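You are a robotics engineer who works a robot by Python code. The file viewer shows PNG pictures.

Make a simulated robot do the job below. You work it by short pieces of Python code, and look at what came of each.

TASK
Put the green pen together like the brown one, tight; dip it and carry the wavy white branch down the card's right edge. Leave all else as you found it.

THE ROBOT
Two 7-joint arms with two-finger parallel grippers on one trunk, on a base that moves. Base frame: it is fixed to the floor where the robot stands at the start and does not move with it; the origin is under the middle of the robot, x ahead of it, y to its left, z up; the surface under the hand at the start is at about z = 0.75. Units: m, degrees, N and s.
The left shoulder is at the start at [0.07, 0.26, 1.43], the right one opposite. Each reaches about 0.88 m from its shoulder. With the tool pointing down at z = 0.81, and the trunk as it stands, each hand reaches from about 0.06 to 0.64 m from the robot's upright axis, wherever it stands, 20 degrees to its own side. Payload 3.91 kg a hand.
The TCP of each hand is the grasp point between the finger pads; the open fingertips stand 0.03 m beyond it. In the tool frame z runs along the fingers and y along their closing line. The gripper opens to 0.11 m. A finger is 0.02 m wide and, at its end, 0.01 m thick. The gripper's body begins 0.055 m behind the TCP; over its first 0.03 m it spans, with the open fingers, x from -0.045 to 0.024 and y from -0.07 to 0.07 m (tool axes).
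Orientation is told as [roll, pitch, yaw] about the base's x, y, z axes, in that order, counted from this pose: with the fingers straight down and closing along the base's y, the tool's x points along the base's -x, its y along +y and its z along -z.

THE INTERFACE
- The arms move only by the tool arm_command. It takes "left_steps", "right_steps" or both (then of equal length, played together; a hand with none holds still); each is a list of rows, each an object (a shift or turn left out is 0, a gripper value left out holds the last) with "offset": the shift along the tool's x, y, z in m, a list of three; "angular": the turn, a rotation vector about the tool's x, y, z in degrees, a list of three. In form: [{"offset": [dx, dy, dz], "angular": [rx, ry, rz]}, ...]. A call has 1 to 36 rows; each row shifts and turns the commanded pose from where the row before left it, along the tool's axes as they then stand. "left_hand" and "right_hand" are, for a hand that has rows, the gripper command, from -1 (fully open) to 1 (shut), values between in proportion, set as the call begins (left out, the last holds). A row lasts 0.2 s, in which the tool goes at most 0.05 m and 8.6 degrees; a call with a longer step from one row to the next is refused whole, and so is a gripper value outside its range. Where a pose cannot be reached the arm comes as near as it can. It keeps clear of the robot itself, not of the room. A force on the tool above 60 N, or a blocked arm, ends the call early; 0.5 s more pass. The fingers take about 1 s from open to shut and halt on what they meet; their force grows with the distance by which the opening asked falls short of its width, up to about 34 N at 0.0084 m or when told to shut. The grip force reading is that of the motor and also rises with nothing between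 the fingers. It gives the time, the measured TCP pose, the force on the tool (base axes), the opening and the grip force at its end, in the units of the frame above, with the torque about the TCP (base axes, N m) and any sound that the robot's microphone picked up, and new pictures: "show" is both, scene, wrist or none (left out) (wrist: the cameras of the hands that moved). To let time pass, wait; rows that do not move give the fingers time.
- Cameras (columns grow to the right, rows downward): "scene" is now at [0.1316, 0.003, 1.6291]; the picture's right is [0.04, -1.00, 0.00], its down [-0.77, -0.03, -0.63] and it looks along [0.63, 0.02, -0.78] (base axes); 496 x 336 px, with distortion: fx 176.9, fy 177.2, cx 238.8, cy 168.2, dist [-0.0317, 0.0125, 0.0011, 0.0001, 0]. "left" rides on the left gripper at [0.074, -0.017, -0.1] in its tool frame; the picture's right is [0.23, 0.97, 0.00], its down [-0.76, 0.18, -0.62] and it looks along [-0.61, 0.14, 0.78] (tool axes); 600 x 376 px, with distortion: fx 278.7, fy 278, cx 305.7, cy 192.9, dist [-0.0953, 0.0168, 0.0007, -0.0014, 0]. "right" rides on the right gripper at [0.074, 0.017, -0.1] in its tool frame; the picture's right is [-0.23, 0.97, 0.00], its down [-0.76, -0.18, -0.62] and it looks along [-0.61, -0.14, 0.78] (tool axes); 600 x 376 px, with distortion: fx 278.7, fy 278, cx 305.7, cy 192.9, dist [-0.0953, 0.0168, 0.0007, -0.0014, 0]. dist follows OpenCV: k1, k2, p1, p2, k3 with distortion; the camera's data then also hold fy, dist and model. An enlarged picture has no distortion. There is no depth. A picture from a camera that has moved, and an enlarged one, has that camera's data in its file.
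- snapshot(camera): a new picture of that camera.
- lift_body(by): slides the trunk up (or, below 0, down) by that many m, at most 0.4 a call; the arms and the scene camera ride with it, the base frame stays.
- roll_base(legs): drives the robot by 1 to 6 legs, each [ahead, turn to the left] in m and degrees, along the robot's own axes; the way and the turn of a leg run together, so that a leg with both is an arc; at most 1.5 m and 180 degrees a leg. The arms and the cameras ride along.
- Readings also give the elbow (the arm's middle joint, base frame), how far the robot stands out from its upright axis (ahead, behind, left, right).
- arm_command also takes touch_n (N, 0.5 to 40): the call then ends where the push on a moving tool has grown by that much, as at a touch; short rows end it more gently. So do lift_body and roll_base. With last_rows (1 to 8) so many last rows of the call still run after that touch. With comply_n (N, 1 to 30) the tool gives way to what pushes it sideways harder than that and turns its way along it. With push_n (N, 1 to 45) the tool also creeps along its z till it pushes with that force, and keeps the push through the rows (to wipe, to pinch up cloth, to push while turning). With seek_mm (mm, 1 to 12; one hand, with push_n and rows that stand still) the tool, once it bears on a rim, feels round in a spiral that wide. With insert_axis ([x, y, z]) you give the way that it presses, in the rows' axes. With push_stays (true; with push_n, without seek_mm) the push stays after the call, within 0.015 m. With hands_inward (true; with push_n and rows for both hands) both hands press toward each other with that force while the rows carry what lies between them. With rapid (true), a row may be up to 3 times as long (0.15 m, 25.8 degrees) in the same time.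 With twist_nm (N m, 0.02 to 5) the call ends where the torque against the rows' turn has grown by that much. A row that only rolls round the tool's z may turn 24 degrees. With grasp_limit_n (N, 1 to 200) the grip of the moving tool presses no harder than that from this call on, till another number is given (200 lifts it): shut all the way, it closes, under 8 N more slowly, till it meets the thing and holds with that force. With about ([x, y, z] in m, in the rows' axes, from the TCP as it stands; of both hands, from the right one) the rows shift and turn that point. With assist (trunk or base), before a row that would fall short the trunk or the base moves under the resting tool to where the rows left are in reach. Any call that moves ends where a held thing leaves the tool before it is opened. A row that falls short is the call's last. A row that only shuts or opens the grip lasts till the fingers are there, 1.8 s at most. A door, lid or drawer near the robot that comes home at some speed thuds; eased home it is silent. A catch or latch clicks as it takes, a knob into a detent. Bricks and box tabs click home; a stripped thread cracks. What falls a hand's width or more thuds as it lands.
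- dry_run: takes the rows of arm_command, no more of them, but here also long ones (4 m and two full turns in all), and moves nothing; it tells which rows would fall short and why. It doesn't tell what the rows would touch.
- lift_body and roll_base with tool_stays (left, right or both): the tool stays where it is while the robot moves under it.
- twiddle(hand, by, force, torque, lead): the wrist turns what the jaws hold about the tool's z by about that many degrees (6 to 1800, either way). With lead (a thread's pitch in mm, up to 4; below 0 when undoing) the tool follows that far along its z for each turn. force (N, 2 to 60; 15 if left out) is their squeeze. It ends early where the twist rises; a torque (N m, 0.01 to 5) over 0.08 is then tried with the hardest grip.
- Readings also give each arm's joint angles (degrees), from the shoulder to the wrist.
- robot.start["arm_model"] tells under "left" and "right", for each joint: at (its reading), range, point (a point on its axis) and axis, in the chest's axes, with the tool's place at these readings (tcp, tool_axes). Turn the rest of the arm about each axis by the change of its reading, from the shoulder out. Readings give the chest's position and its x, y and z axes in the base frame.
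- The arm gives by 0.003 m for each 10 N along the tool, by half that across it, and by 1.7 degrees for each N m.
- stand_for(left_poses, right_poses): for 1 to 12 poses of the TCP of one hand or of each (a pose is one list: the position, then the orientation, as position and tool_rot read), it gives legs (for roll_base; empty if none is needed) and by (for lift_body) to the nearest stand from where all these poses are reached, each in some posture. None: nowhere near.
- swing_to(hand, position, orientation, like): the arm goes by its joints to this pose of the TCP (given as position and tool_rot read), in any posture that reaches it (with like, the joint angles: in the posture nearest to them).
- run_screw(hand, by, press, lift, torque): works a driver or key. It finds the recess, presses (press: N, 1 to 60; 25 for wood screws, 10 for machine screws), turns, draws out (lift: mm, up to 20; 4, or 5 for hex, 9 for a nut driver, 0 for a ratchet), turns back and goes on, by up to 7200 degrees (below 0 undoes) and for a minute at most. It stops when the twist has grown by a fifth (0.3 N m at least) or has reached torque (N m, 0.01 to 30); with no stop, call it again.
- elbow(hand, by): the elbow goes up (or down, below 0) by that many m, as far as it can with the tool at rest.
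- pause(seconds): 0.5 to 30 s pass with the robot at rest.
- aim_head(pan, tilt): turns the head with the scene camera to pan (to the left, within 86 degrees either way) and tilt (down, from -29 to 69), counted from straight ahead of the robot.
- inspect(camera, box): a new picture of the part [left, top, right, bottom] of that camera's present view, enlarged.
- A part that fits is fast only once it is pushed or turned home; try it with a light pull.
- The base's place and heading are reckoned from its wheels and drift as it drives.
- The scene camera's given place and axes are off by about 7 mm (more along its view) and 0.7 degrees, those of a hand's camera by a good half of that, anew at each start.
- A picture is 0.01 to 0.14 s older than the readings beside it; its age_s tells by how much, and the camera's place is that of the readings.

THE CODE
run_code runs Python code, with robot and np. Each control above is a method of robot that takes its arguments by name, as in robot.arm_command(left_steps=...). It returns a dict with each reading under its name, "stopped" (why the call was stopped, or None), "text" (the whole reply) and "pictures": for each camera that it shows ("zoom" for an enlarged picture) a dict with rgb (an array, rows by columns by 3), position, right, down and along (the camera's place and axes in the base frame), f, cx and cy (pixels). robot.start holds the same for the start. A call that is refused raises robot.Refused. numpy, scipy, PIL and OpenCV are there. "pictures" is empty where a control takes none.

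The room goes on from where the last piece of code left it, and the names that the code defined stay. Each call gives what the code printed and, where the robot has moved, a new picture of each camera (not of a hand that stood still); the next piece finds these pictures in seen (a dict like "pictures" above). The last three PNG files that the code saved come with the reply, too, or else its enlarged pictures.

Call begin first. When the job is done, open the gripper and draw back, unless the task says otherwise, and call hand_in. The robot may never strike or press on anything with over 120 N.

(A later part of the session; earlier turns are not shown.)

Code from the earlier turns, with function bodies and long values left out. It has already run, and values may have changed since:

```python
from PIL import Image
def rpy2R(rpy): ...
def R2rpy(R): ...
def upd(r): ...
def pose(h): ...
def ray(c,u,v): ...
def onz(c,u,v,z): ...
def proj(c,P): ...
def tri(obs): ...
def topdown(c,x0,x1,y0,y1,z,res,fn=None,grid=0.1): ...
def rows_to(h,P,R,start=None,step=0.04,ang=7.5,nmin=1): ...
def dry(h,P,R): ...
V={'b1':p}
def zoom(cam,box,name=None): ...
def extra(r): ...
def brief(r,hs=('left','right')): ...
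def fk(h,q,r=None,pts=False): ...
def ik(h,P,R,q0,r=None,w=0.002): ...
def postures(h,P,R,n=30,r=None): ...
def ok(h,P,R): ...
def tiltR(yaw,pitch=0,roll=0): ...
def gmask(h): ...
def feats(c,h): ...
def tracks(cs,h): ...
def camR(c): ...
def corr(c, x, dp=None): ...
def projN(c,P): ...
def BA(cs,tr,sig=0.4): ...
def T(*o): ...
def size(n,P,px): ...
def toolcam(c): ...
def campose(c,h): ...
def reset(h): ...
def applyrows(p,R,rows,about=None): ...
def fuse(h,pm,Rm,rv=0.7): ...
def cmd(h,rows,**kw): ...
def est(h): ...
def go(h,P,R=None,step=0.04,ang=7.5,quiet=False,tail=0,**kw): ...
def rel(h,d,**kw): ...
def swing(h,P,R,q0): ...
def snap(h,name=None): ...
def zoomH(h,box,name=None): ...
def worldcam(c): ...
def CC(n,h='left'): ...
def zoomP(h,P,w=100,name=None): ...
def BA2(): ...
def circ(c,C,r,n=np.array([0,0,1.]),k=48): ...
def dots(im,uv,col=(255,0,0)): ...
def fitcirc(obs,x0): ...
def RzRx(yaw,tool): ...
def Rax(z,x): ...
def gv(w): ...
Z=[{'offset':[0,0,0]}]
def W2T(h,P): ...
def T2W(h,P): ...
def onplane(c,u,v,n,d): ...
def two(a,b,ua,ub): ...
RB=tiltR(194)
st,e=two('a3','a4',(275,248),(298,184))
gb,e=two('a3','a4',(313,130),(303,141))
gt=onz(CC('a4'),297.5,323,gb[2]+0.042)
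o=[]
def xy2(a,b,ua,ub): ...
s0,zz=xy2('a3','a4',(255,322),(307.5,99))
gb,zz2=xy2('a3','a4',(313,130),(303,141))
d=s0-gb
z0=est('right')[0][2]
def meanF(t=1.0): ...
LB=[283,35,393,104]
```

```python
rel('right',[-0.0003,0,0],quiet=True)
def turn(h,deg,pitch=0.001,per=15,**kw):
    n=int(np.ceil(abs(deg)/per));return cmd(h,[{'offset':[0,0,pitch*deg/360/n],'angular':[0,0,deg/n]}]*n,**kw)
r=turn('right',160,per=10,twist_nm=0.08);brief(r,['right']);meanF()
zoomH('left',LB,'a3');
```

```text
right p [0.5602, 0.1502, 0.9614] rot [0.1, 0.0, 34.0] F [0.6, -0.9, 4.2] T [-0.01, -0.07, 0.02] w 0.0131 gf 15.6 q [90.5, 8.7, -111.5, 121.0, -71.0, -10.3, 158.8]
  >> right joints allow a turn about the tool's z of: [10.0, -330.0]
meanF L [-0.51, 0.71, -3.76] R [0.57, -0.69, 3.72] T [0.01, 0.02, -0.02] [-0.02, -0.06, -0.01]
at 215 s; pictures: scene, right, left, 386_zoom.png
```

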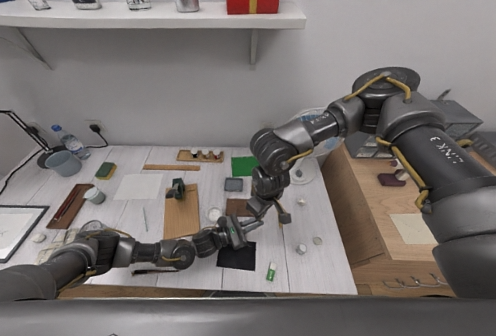

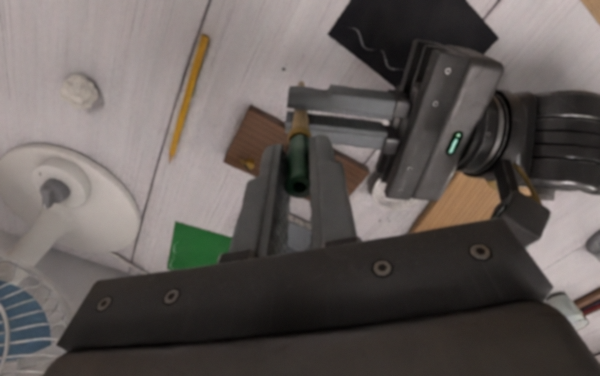

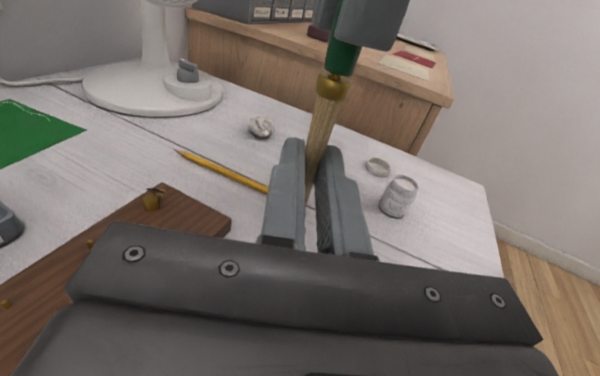

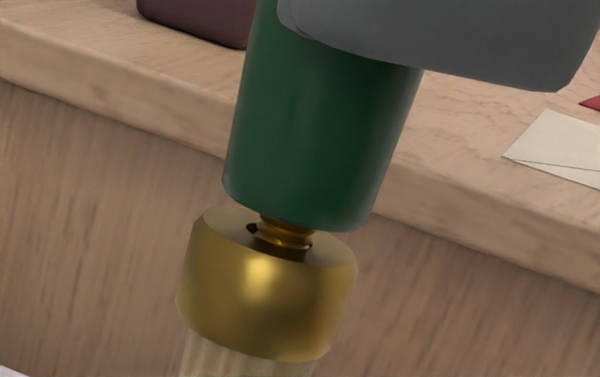

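```python
rel('right',[0,0,0.0035],step=0.001,quiet=True);meanF();zoomH('left',LB,'a3')
rel('right',[0,0,-0.002],step=0.001,quiet=True);meanF();
```

```text
meanF L [-0.08, -0.21, 2.93] R [0.29, -0.22, -3.34] T [-0.04, 0.05, 0.01] [-0.03, -0.05, 0.0]
meanF L [0.2, -0.16, -0.65] R [-0.18, -0.32, 0.42] T [0.03, 0.04, 0.02] [-0.01, -0.05, 0.03]
at 219 s; pictures: scene, left, 390_zoom.png
```

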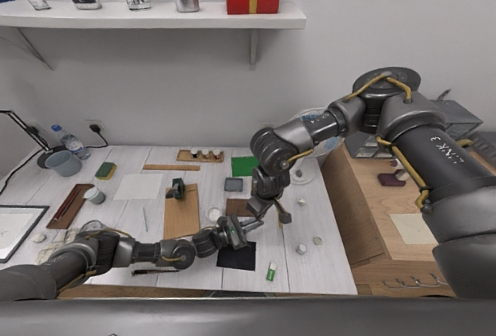

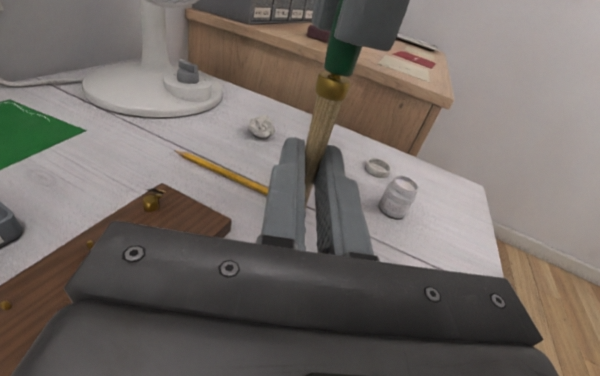

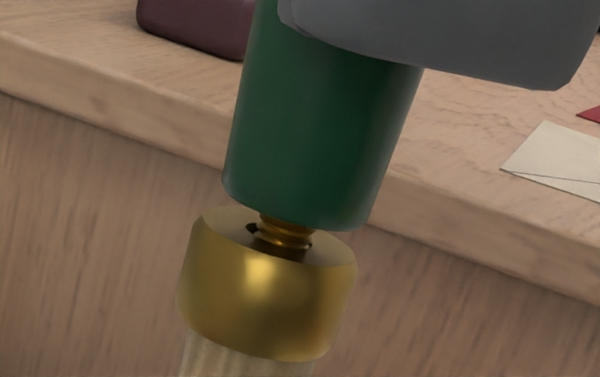

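```python
r=upd(robot.twiddle(hand='right',by=720,force=15,lead=0.9));reset('right');brief(r,['right','left'])
zoomH('left',LB,'a3');
```

```text
right p [0.5591, 0.1499, 0.9598] rot [-0.6, -1.2, -146.3] F [0.0, -0.4, 0.0] T [0.03, 0.03, 0.0] w 0.0272 gf 0.1 q [83.7, 10.6, -102.4, 119.4, -81.2, -10.7, -22.7]
left p [0.5557, 0.1685, 0.868] rot [-22.0, 89.8, 82.0] F [0.7, -0.5, 0.2] T [0.03, -0.02, -0.03] w 0.0084 gf 33.6 q [29.4, 23.4, -100.0, 91.8, 28.8, 10.1, -145.7]
  >> fingers rolled: 720.0
  >> strokes: 6
at 271 s; pictures: scene, right, left, 395_zoom.png
```

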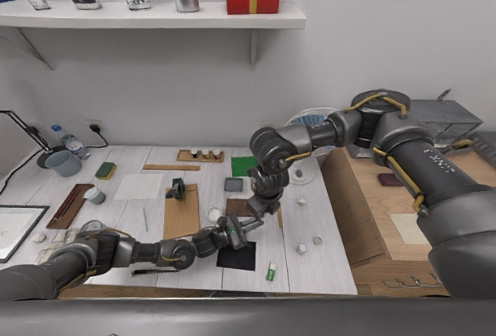

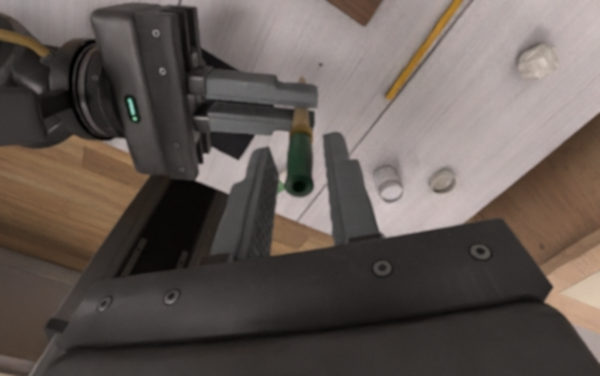

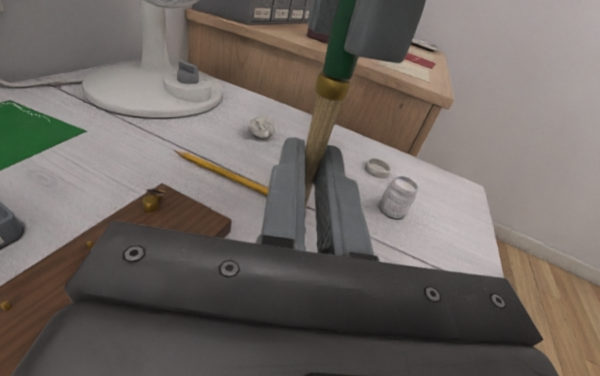

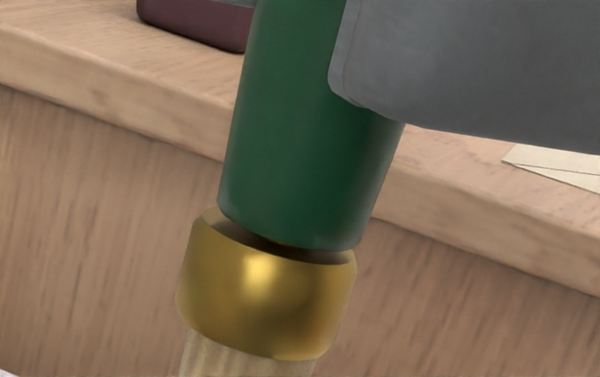

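```python
go('right',[0.5605,0.1498,0.9592],RB,quiet=True)
zoomH('right',[225,105,375,209],'a4');print(est('right')[0])
```

```text
[0.5612 0.1495 0.9598]
at 273 s; pictures: scene, right, left, 398_zoom.png
```

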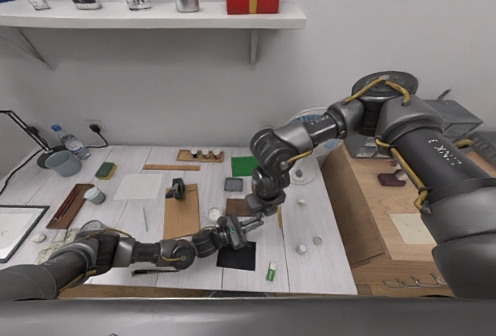

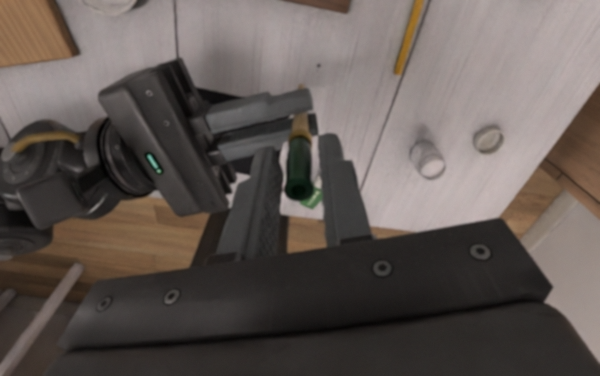

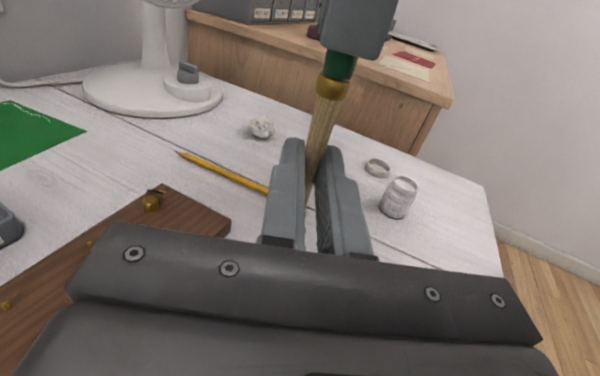

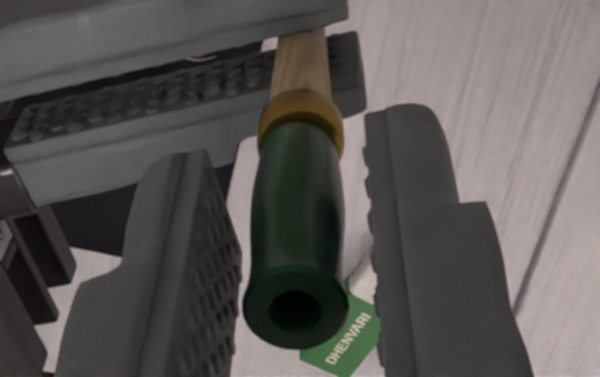

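```python
def tz(n=6):
    a=[]
    for i in range(n):
        r=upd(robot.arm_command(right_steps=Z));a.append([r['right_ft_torque'][2],r['left_ft_torque'][2],*r['right_ft_force']])
    a=np.mean(a,0);print('Tz R %.3f L %.3f F'%(a[0],a[1]),a[2:].round(1));return a
turn('right',-130,pitch=0,per=20)
r=cmd('right',Z*7,grip=1,grasp_limit_n=18);print(r['right_width'],r['right_finger_force']);tz()
r=turn('right',280,pitch=0.0008,per=10,twist_nm=0.06);brief(r,['right']);tz()
zoomH('left',LB,'a3');
```

```text
0.0126 16.6
Tz R -0.017 L 0.008 F [-0.8 -0.1  0.1]
right p [0.5618, 0.1488, 0.958] rot [0.1, -0.2, 43.9] F [-0.8, 0.1, -0.8] T [0.04, 0.12, -0.02] w 0.0126 gf 17.0 q [90.8, 8.5, -112.9, 120.6, -69.5, -10.8, 148.5]
  >> right joints allow a turn about the tool's z of: [20.0, -320.0]
Tz R 0.000 L 0.025 F [-1.  -0.1 -0.3]
at 287 s; pictures: scene, right, left, 415_zoom.png
```

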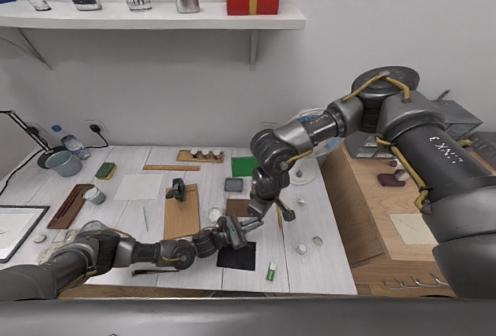

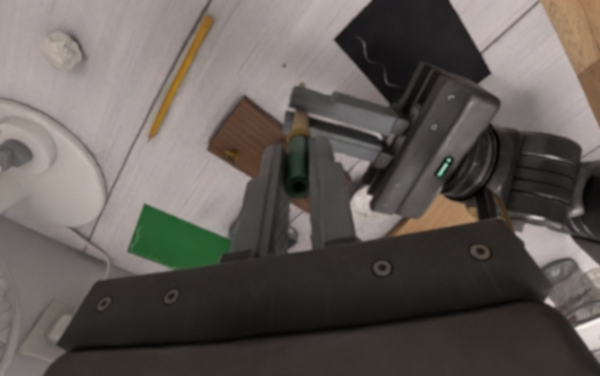

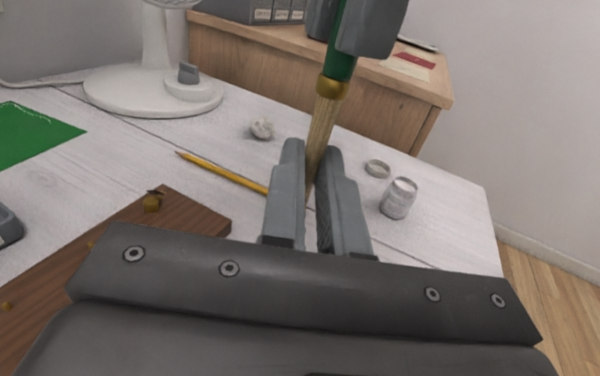

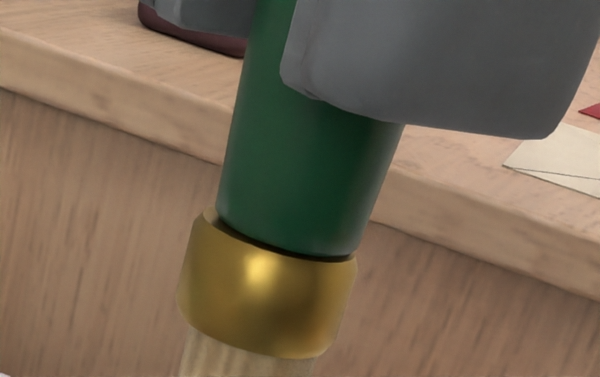

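```python
def regrip(back=280,f=18):
    cmd('right',Z*3,grip=gv(0.023));turn('right',-back,pitch=0,per=20)
    r=cmd('right',Z*7,grip=1,grasp_limit_n=f);print(r['right_width'],r['right_finger_force'],r['right_joint angles'])
regrip(290,22);tz()
r=turn('right',290,pitch=0.0008,per=8.1,twist_nm=0.06);brief(r,['right']);tz()
zoomH('left',LB,'a3');
```

```text
0.0129 21.7 [101.2, 3.2, -125.8, 121.7, -54.0, -7.5, -139.0]
Tz R 0.002 L 0.013 F [-0.4 -0.1  0.6]
right p [0.5622, 0.1485, 0.9581] rot [0.2, 0.0, 95.7] F [-1.7, 0.4, 0.5] T [0.0, 0.0, -0.02] w 0.013 gf 22.6 q [93.5, 7.6, -115.0, 121.1, -66.9, -9.1, 97.5]
  >> right joints allow a turn about the tool's z of: [70.0, -270.0]
  >> stopped in row 31 (right hand): the torque grew by the amount asked; the commanded pose is now the measured one
STOPPED stopped in row 31 (right hand): the torque grew by the amount asked; the commanded pose is now the measured one
Tz R -0.002 L 0.023 F [-0.4  0.1  0.2]
at 307 s; pictures: scene, right, left, 433_zoom.png
```

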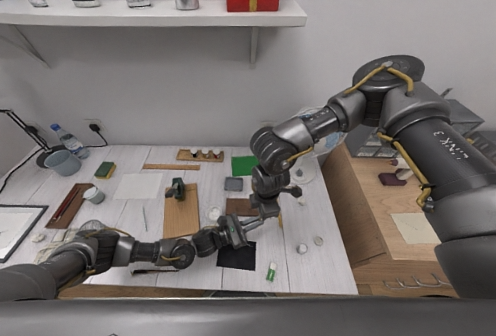

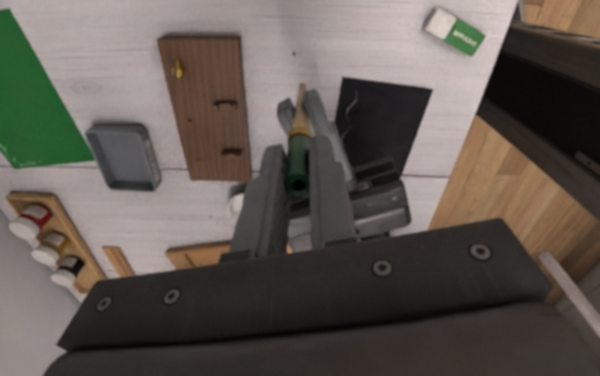

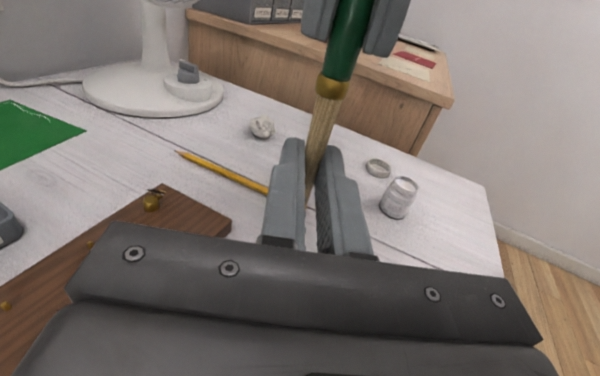

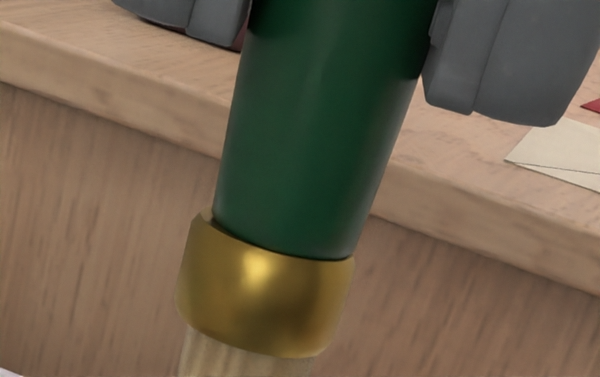

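```python
zoomH('left',[270,70,380,139],'w0')
for i in range(8):
    r=turn('right',3,pitch=0);extra(r) if 'sound' in r['text'] else None
    print(r['right_tool_rot'],end=' ');a=tz(5)
    if a[0]>0.10: break
zoomH('left',[270,70,380,139],'w1');
```

```text
[0.3, 0.1, 93.1] Tz R 0.028 L -0.014 F [-0.3 -0.2  0.3]
[0.3, 0.1, 90.1] Tz R 0.028 L -0.008 F [-0.4  0.   0.5]
[0.5, 0.1, 87.1] Tz R 0.016 L -0.004 F [-0.3 -0.3  0.1]
[0.3, 0.1, 84.0] Tz R 0.028 L -0.010 F [-1.1  0.3 -0.1]
[0.4, 0.2, 81.0] Tz R 0.014 L -0.014 F [-0.6  0.4  0.6]
[0.2, 0.3, 77.9] Tz R 0.012 L -0.006 F [-1.1 -1.   0.6]
[0.3, 0.4, 74.8] Tz R 0.028 L -0.010 F [-0.5 -0.6  0.5]
[0.2, 0.3, 71.8] Tz R 0.026 L -0.024 F [-0.8 -0.3  0.4]
at 323 s; pictures: scene, right, left, 435_zoom.png, 484_zoom.png
```

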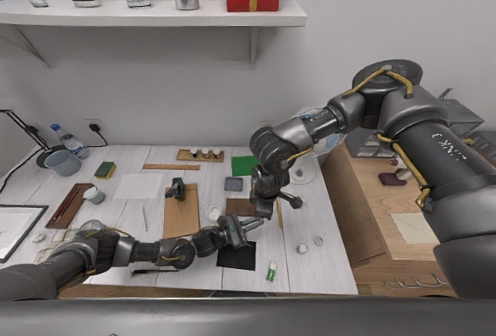

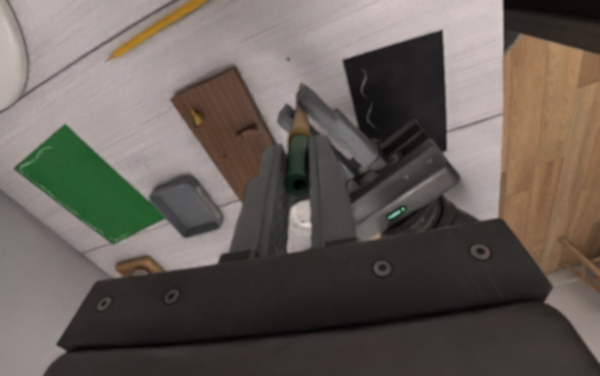

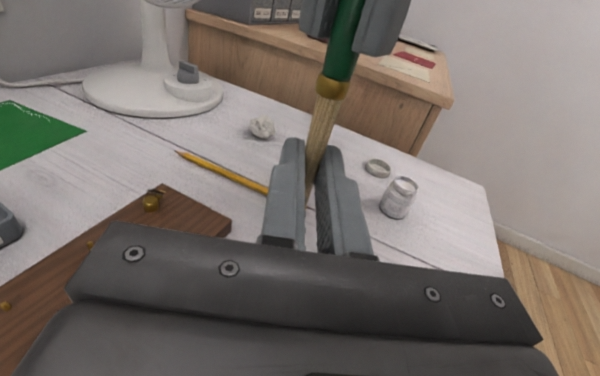

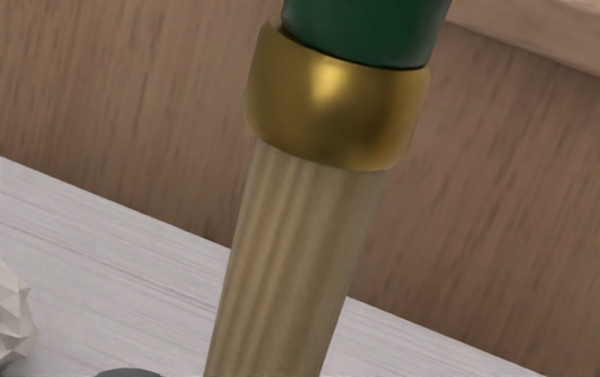

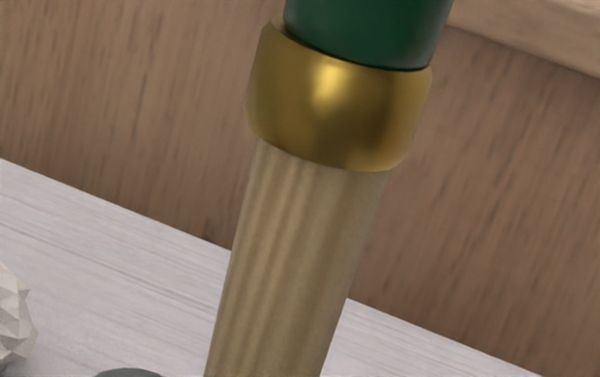

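```python
cmd('right',Z*3,grip=gv(0.023));go('right',[0.5612,0.1492,0.9583],tiltR(160),quiet=True);go('right',[0.5612,0.1492,0.9583],tiltR(240),quiet=True)
r=cmd('right',Z*7,grip=1,grasp_limit_n=30);print(r['right_width'],r['right_finger_force'],r['right_joint angles']);tz()
for i in range(16):
    r=turn('right',6,pitch=0.0008);extra(r) if 'sound' in r['text'] else None
    print(r['right_tool_rot'],end=' ');a=tz(4)
    if (a[0]-a[1])/2>0.07: break
zoomH('left',[270,70,380,139],'w1');
```

```text
0.0124 25.1 [97.7, 5.1, -121.5, 121.4, -59.5, -8.7, -45.7]
Tz R -0.018 L -0.017 F [0.9 0.3 0.3]
[0.1, 0.0, -126.2] Tz R 0.025 L -0.068 F [ 1.5 -0.5  0.5]
[0.1, -0.1, -132.4] Tz R 0.015 L -0.055 F [ 1.4 -0.1 -0.1]
[0.0, 0.2, -138.1] Tz R 0.030 L -0.043 F [1.1 0.4 0.8]
[-0.1, 0.2, -144.2] Tz R 0.022 L -0.040 F [0.1 0.6 0.6]
[-0.1, 0.0, -150.2] Tz R 0.022 L -0.077 F [ 2.2 -0.1  0.2]
[-0.1, 0.2, -156.1] Tz R 0.042 L -0.078 F [2.1 0.4 0.6]
[-0.1, 0.2, -162.2] Tz R 0.040 L -0.053 F [ 1.4 -0.2 -0. ]
[-0.1, 0.1, -168.3] Tz R 0.033 L -0.037 F [ 0.4 -0.2  0.4]
[-0.1, 0.0, -174.1] Tz R 0.040 L -0.045 F [0.1 0.2 0.2]
[-0.1, -0.1, 179.8] Tz R 0.045 L -0.050 F [ 0.5 -0.2  0.1]
[-0.2, -0.3, 174.1] Tz R 0.043 L -0.040 F [ 0.6 -0.3  0.3]
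[-0.1, -0.2, 167.8] Tz R 0.035 L -0.050 F [0.5 0.2 0.1]
[-0.1, -0.1, 161.8] Tz R 0.040 L -0.065 F [ 0.5 -0.2  0.1]
[-0.1, -0.1, 156.0] Tz R 0.043 L -0.050 F [ 0.4  0.  -0. ]
[-0.1, -0.1, 149.9] Tz R 0.048 L -0.053 F [ 0.3 -0.2  0.5]
[-0.3, 0.0, 143.9] Tz R 0.033 L -0.053 F [0.9 0.8 0.1]
at 362 s; pictures: scene, right, left, 576_zoom.png
```

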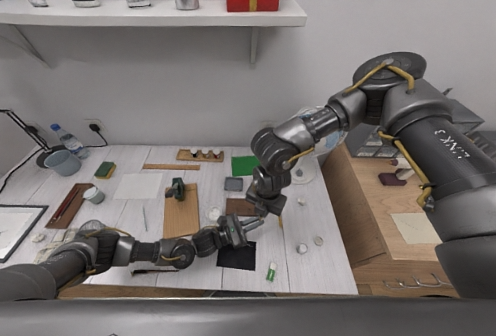

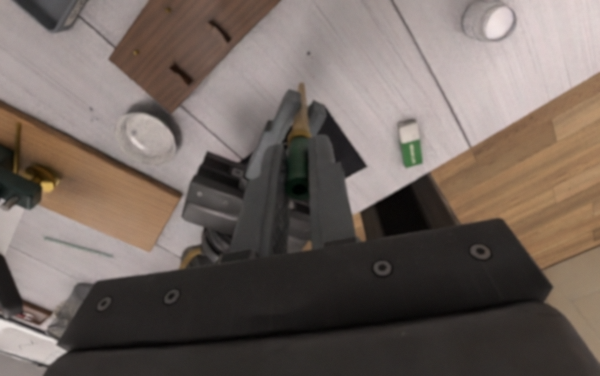

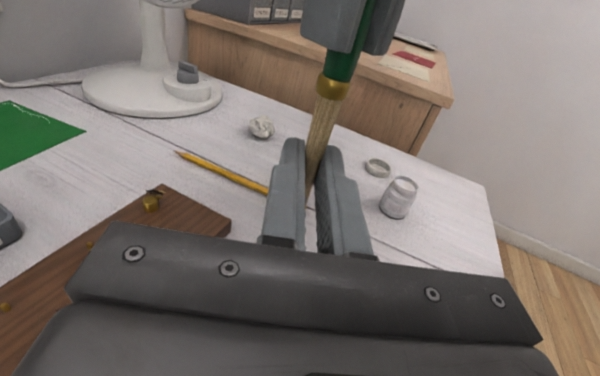

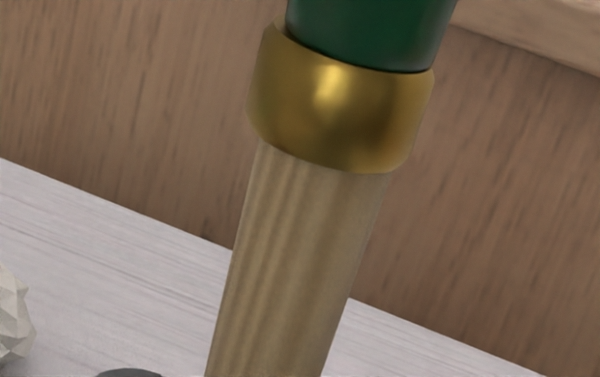

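```python
for i in range(16):
    r=turn('right',7,pitch=0.0005);extra(r) if 'sound' in r['text'] else None
    print(r['right_tool_rot'],r['right_ft_torque'][2],end=' ');a=tz(4)
    if (a[0]-a[1])/2>0.09: break
zoomH('left',[270,70,380,139],'w2');
```

```text
[-0.3, 0.0, 137.0] 0.05 Tz R 0.022 L -0.073 F [ 2.2 -0.4 -0. ]
[-0.2, 0.1, 130.0] 0.08 Tz R 0.028 L -0.035 F [ 0.2 -1.  -0.4]
[-0.1, 0.2, 123.1] 0.09 Tz R 0.062 L -0.065 F [ 1.5 -0.   0.2]
[-0.2, 0.1, 115.7] 0.11 Tz R 0.057 L -0.052 F [ 0.3 -0.1  0.1]
[-0.1, 0.0, 108.9] 0.1 Tz R 0.050 L -0.058 F [ 0.7 -0.1  0.2]
[-0.2, 0.0, 101.7] 0.07 Tz R 0.043 L -0.048 F [-0.2  0.2  0.4]
[-0.1, -0.1, 95.0] 0.12 Tz R 0.043 L -0.040 F [0.5 0.1 0.2]
[-0.1, 0.0, 88.2] 0.12 Tz R 0.058 L -0.030 F [0.6 0.3 0.4]
[-0.2, 0.0, 80.7] 0.09 Tz R 0.022 L -0.050 F [0.2 0.5 0.1]
[-0.2, 0.0, 73.8] 0.09 Tz R 0.038 L -0.022 F [-0.4 -0.1 -0.4]
[-0.1, 0.0, 66.9] 0.12 Tz R 0.048 L -0.037 F [-0.3  0.2  0. ]
[-0.1, 0.0, 60.0] 0.09 Tz R 0.042 L -0.028 F [-0.1  0.5  0.7]
[-0.3, -0.2, 53.1] 0.03 Tz R 0.018 L -0.048 F [ 0.5 -0.2  0.2]
[0.0, 0.0, 45.8] 0.13 Tz R 0.045 L -0.058 F [ 0.4 -0.2  0.2]
[-0.2, 0.0, 39.1] 0.09 Tz R 0.050 L -0.062 F [-0.3  0.3  0.4]
[-0.2, -0.2, 31.9] 0.08 Tz R 0.035 L -0.058 F [1. 0. 0.]
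at 390 s; pictures: scene, right, left, 658_zoom.png
```

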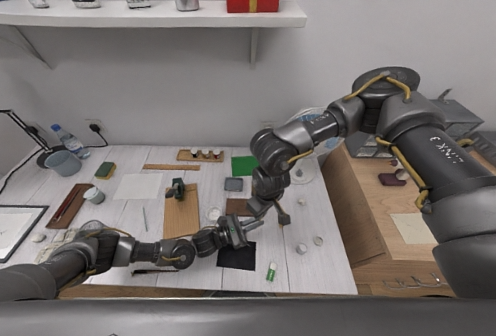

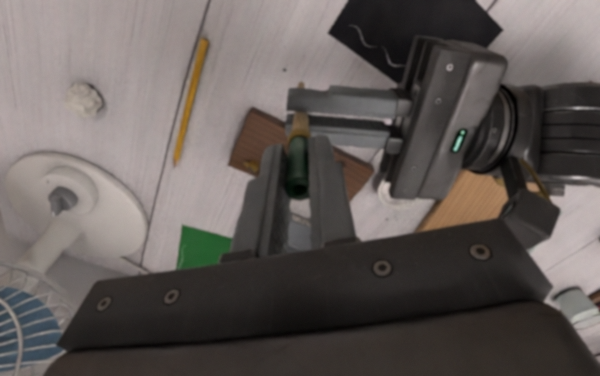

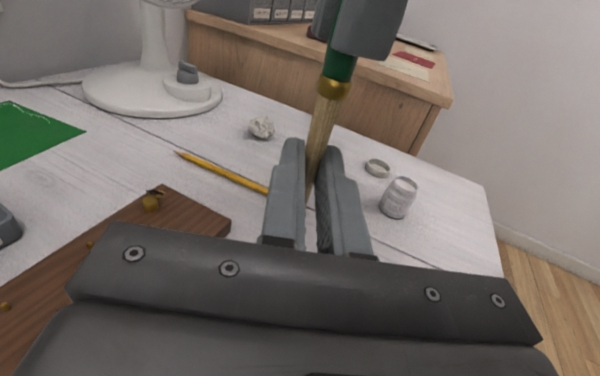

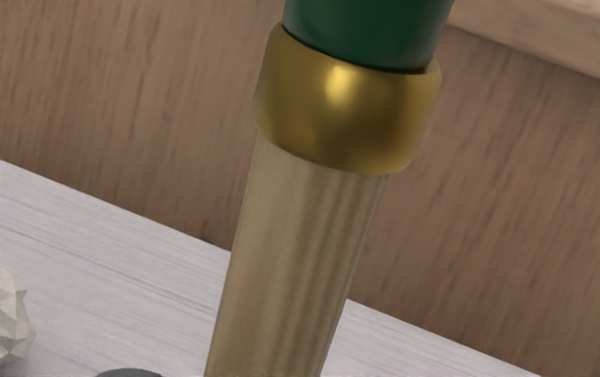

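```python
cmd('right',Z*3,grip=gv(0.023));go('right',[0.5612,0.1492,0.9583],tiltR(110),quiet=True);go('right',[0.5612,0.1492,0.9583],tiltR(194),quiet=True)
r=cmd('right',Z*7,grip=1,grasp_limit_n=200);print(r['right_width'],r['right_finger_force']);tz()
zoomH('left',[270,70,380,139],'w3')
r=turn('right',40,pitch=0,per=8,twist_nm=0.2);brief(r,['right','left']);tz()
zoomH('left',[270,70,380,139],'w4');
```

```text
0.0128 33.9
Tz R -0.002 L 0.002 F [-0.4  0.1  0.5]
right p [0.5602, 0.1489, 0.9585] rot [-0.3, 0.0, 154.1] F [0.1, 0.9, 0.3] T [0.12, -0.02, 0.02] w 0.0121 gf 33.4 q [94.9, 7.3, -117.3, 121.9, -64.1, -9.7, 39.6]
left p [0.5569, 0.1688, 0.8685] rot [-24.8, 89.8, 79.1] F [-1.1, -1.4, 0.4] T [0.03, -0.02, -0.07] w 0.0082 gf 34.3 q [30.0, 23.6, -100.4, 92.7, 28.9, 9.4, -145.6]
  >> right joints allow a turn about the tool's z of: [130.0, -210.0]
Tz R 0.025 L -0.027 F [-0.2  0.8  0.3]
at 404 s; pictures: scene, right, left, 670_zoom.png, 678_zoom.png
```

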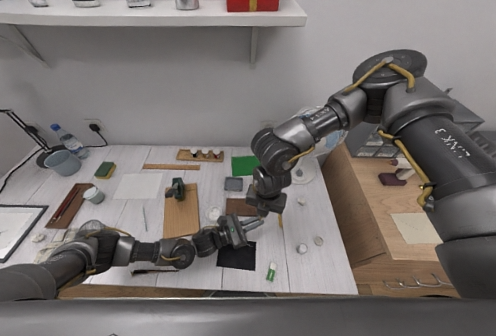

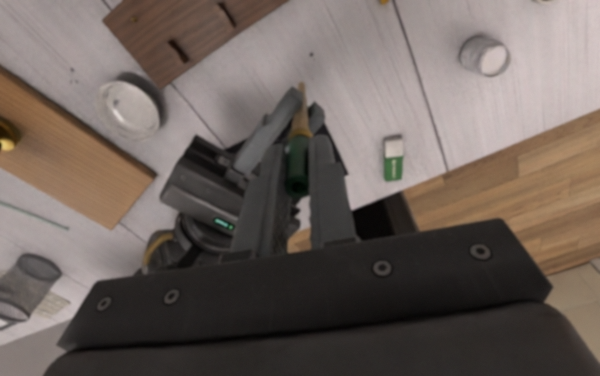

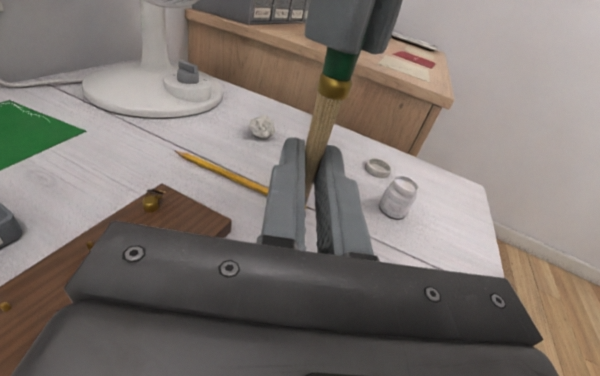

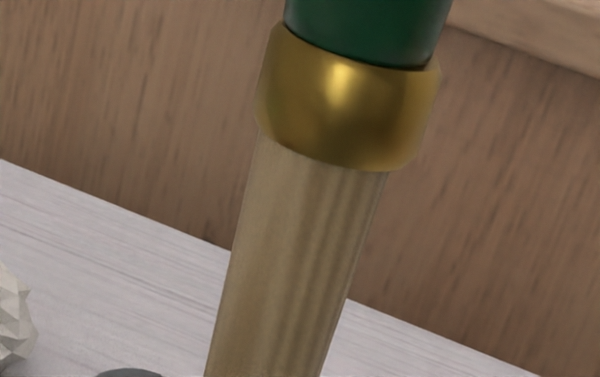

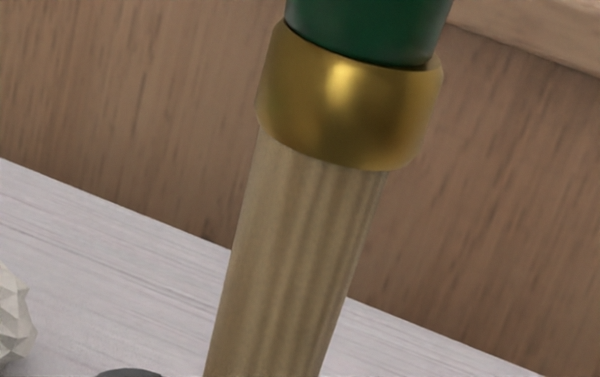

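```python
for lim in (0.17,0.14,0.11):
    r=turn('right',24,pitch=0,per=4,twist_nm=lim);print(lim,r['stopped'],r['right_tool_rot'],r['right_ft_torque'],r['left_ft_torque'], 'sound' in r['text'])
    meanF(1)
zoomH('left',[270,70,380,139],'w5');
```

```text
0.17 None [-0.1, 0.0, 130.0] [-0.02, 0.0, 0.11] [-0.01, 0.02, -0.08] False
meanF L [-0.01, -0.36, 0.53] R [0.17, 0.06, -0.21] T [-0.02, 0.03, -0.02] [0.0, -0.01, 0.06]
0.14 None [-0.2, -0.1, 105.9] [-0.01, -0.09, 0.04] [0.06, -0.09, -0.09] False
meanF L [-1.39, -0.11, -0.8] R [1.43, 0.54, 0.65] T [0.01, -0.06, -0.11] [0.03, -0.05, 0.04]
0.11 None [-0.3, -0.2, 82.1] [-0.02, -0.11, 0.12] [-0.01, -0.06, -0.14] False
meanF L [-1.6, 0.03, -0.53] R [1.55, -0.36, 0.5] T [-0.02, -0.04, -0.06] [-0.03, -0.12, 0.03]
at 415 s; pictures: scene, right, left, 686_zoom.png
```

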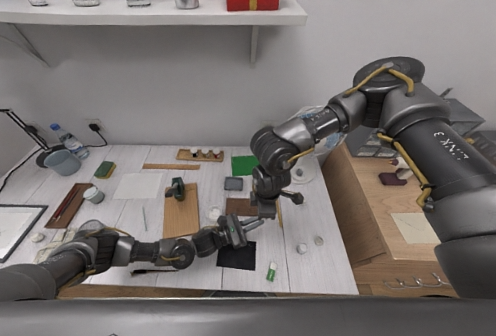

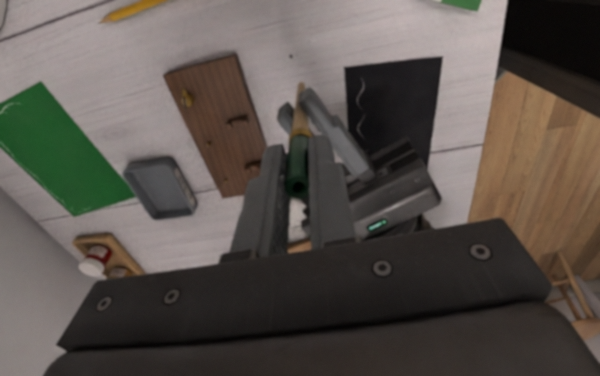

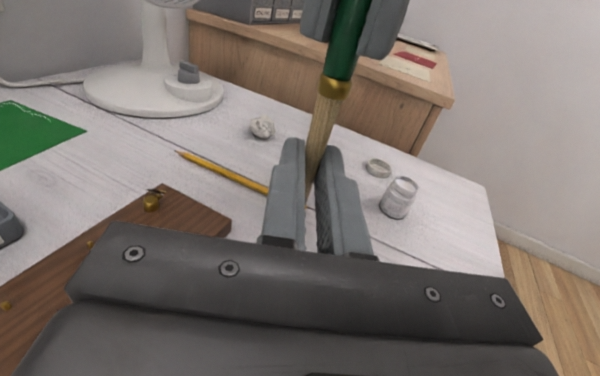

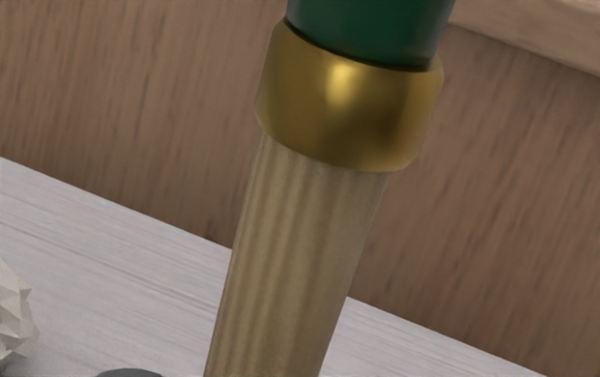

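```python
turn('right',-1,pitch=0)
r=cmd('left',Z*4,grip=gv(0.022));print(r['left_width'])
r=go('right',est('right')[0]+[0,0,-0.027],tiltR(100),step=0.005,ang=3)
r=go('right',est('right')[0],tiltR(194))
zoomH('left',[240,20,420,210],'w6');zoomH('right',[225,85,375,209],'a4');
```

```text
0.022
right p [0.5598, 0.1483, 0.9324] rot [0.5, 0.0, 99.8] F [-0.3, 0.7, 0.2] T [-0.02, 0.05, 0.01] w 0.0121 gf 34.1 q [90.1, 7.6, -116.6, 118.7, -66.2, -11.9, 91.1]
  >> right joints allow a turn about the tool's z of: [80.0, -270.0]
right p [0.5604, 0.1481, 0.9313] rot [-0.1, 0.0, -165.7] F [-0.1, -0.2, -0.2] T [-0.01, 0.02, -0.01] w 0.0121 gf 34.0 q [94.5, 5.2, -122.9, 119.5, -58.9, -11.3, -2.0]
  >> right joints allow a turn about the tool's z of: [170.0, -170.0]
at 421 s; pictures: scene, right, left, 692_zoom.png, 693_zoom.png
```

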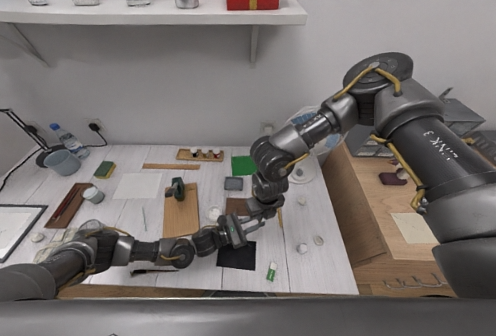

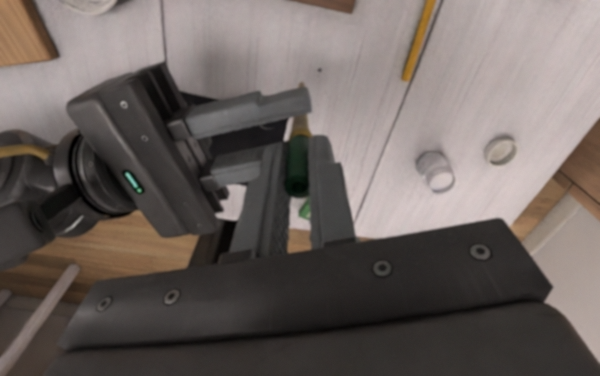

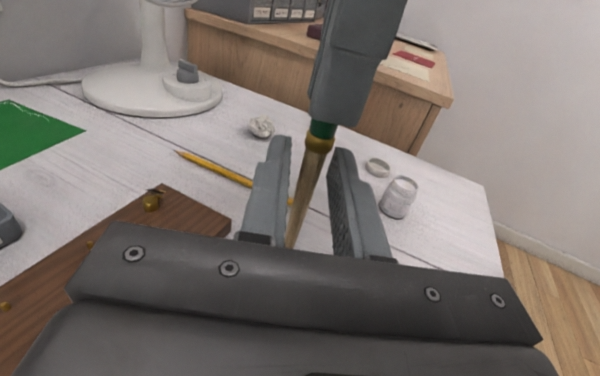

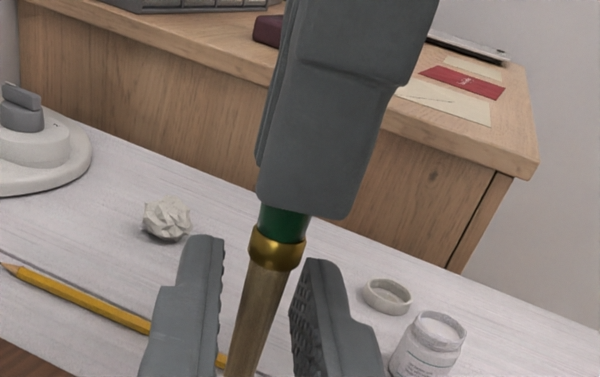

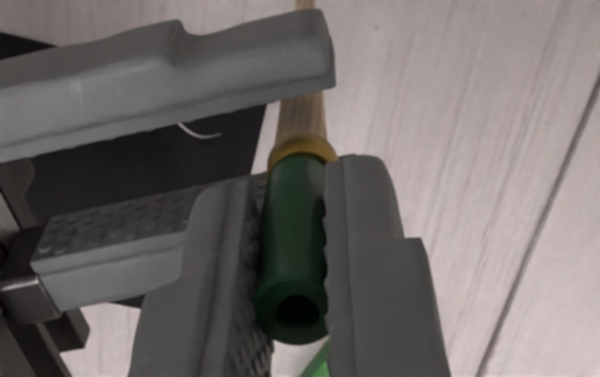

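```python
print(onz(toolcam(V['w6']),274,256,0.021), W2T('left',T2W('right',[0,0,0.051])))
r=cmd('left',Z*5,grip=1);print(r['left_width'],r['left_finger_force']);meanF();tz()
WB=[262,105,372,174]
zoomH('left',WB,'w7')
for k in range(3):
    r=turn('right',20,pitch=0,per=4,twist_nm=0.2);print(r['stopped'],r['right_tool_rot'],r['right_ft_torque'],r['left_ft_torque'], 'sound' in r['text'])
    if r['stopped']: break
    meanF(1)
zoomH('left',WB,'w8');
```

```text
[0.0123 0.001  0.021 ] [0.0119 0.0011 0.0213]
0.0096 34.0
meanF L [-0.94, -0.04, -0.05] R [1.11, 0.08, 0.39] T [-0.02, -0.02, -0.04] [0.02, -0.04, 0.0]
Tz R 0.005 L -0.033 F [0.9 0.4 0.8]
None [0.0, 0.0, 174.2] [0.05, -0.06, 0.09] [0.05, 0.02, -0.06] False
meanF L [0.45, -1.06, 0.02] R [-0.23, 1.31, 0.4] T [0.08, 0.04, -0.05] [0.04, 0.01, 0.02]
None [-0.1, 0.1, 154.2] [-0.01, -0.04, 0.14] [0.02, -0.01, -0.15] False
meanF L [-1.03, -0.19, 0.14] R [0.75, -0.03, 0.39] T [0.02, -0.08, -0.04] [0.01, -0.06, 0.04]
None [-0.2, 0.1, 134.3] [-0.04, 0.0, 0.14] [0.02, 0.01, -0.15] False
meanF L [-0.11, -0.07, -0.22] R [0.11, 0.23, 0.29] T [-0.01, 0.03, -0.05] [0.0, 0.01, 0.04]
at 435 s; pictures: scene, right, left, 703_zoom.png, 710_zoom.png
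```

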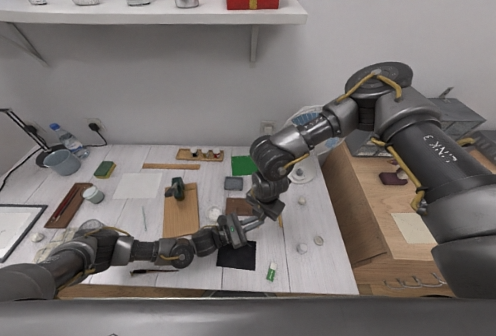

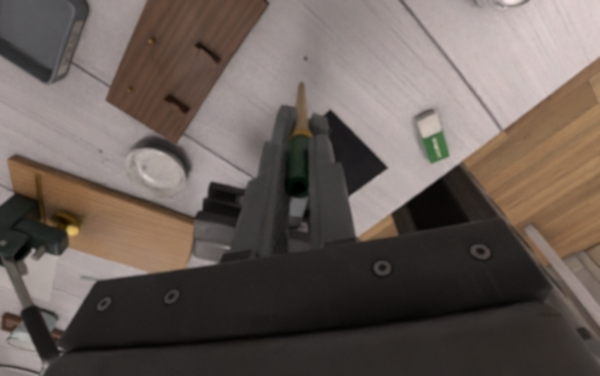

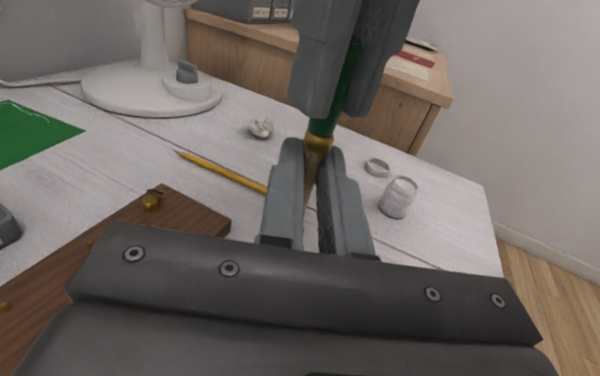

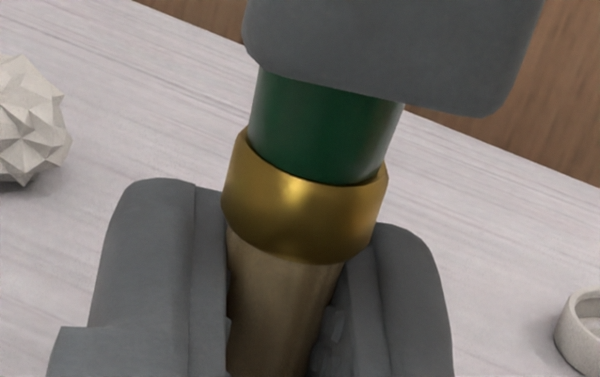

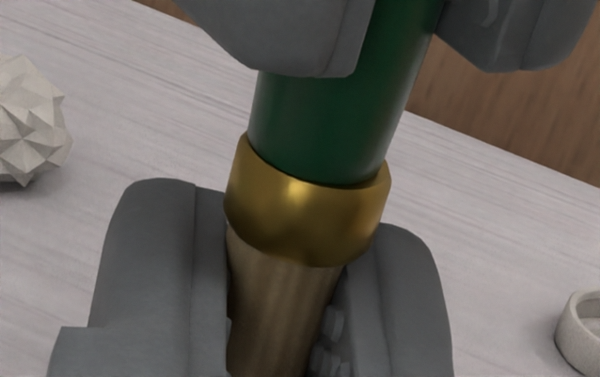

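```python
cmd('right',Z*4,grip=gv(0.024));rel('right',[0,0,0.05],step=0.01,quiet=True)
NO=np.array([0.6836,0.1273,0.7757]);RN=tiltR(81.6)
go('right',[0.66,0.12,0.97],tiltR(100),quiet=True)
go('right',[NO[0],NO[1],0.85],RN,quiet=True)
zoomP('right',NO,110,'n3');print(proj(CC('n3'),NO))
go('right',[NO[0],NO[1],0.815],RN,step=0.01,quiet=True)
go('right',[NO[0],NO[1],0.7985],RN,step=0.004,touch_n=3)
z=zoomP('right',NO,110,'n4');c=CC('n4');im=z['rgb'].copy()
dots(im,circ(c,NO,0.0047));dots(im,circ(c,NO-[0,0,0.0097],0.006),(0,255,255));Image.fromarray(im).save('o.png');print(est('right')[0],proj(c,NO))
```

```text
[300.5209 189.0783]
right p [0.6839, 0.1261, 0.7976] rot [0.1, 0.1, 81.6] F [0.0, 0.5, 0.8] T [0.0, 0.01, 0.03] w 0.0245 gf 0.0 q [75.7, 5.0, -121.3, 75.2, -55.4, -6.1, 73.2]
  >> right joints allow a turn about the tool's z of: [120.0, -260.0]
[0.6839 0.1269 0.7984] [297.4384 190.3256]
at 444 s; pictures: scene, right, o.png
```

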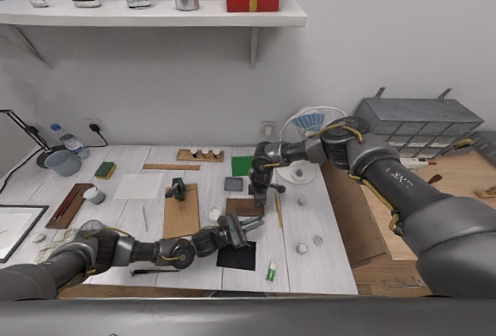

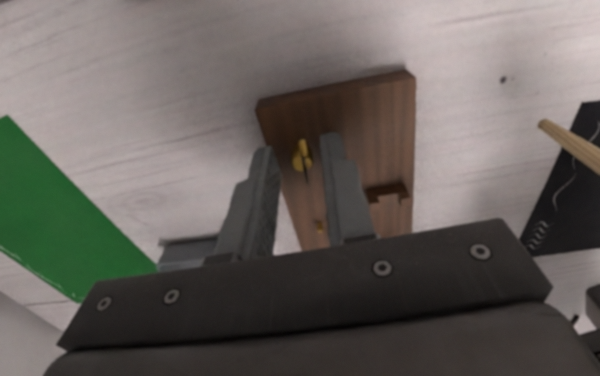

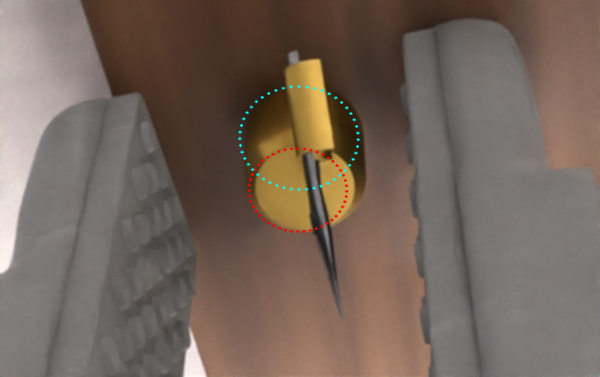

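```python
Q=onz(CC('n4'),304.5,189,0.7757);print(Q-est('right')[0])
go('right',[Q[0],Q[1],0.7978],RN,step=0.002,quiet=True)
r=cmd('right',Z*8,grip=1,grasp_limit_n=18);brief(r,['right']);meanF(0.6)
NB=[243,115,363,190]
zoomH('right',NB,'n5')
r=rel('right',[0,0,0.004],step=0.001,touch_n=6);meanF(0.6)
zoomH('right',NB,'n6');
```

```text
[-0.001   0.0006 -0.0227]
right p [0.6831, 0.1261, 0.7978] rot [0.0, -0.3, 81.5] F [0.2, 0.5, 1.2] T [0.04, 0.02, 0.05] w 0.0108 gf 15.6 q [75.4, 5.4, -121.1, 75.5, -54.9, -6.4, 73.0]
  >> right joints allow a turn about the tool's z of: [120.0, -260.0]
meanF L [0.34, -0.06, -0.11] R [0.26, 0.27, 0.15] T [-0.01, 0.01, 0.02] [0.02, -0.01, -0.04]
right p [0.6836, 0.1275, 0.8012] rot [0.0, -0.3, 81.5] F [0.5, -0.1, -0.1] T [-0.03, 0.04, -0.02] w 0.0107 gf 18.0 q [75.9, 5.5, -120.8, 76.2, -55.4, -6.4, 73.4]
  >> right joints allow a turn about the tool's z of: [120.0, -260.0]
meanF L [-0.1, -0.16, 0.18] R [-0.21, 0.13, 0.38] T [0.0, 0.01, -0.04] [0.03, -0.03, 0.01]
at 449 s; pictures: scene, right, 726_zoom.png, 729_zoom.png
```

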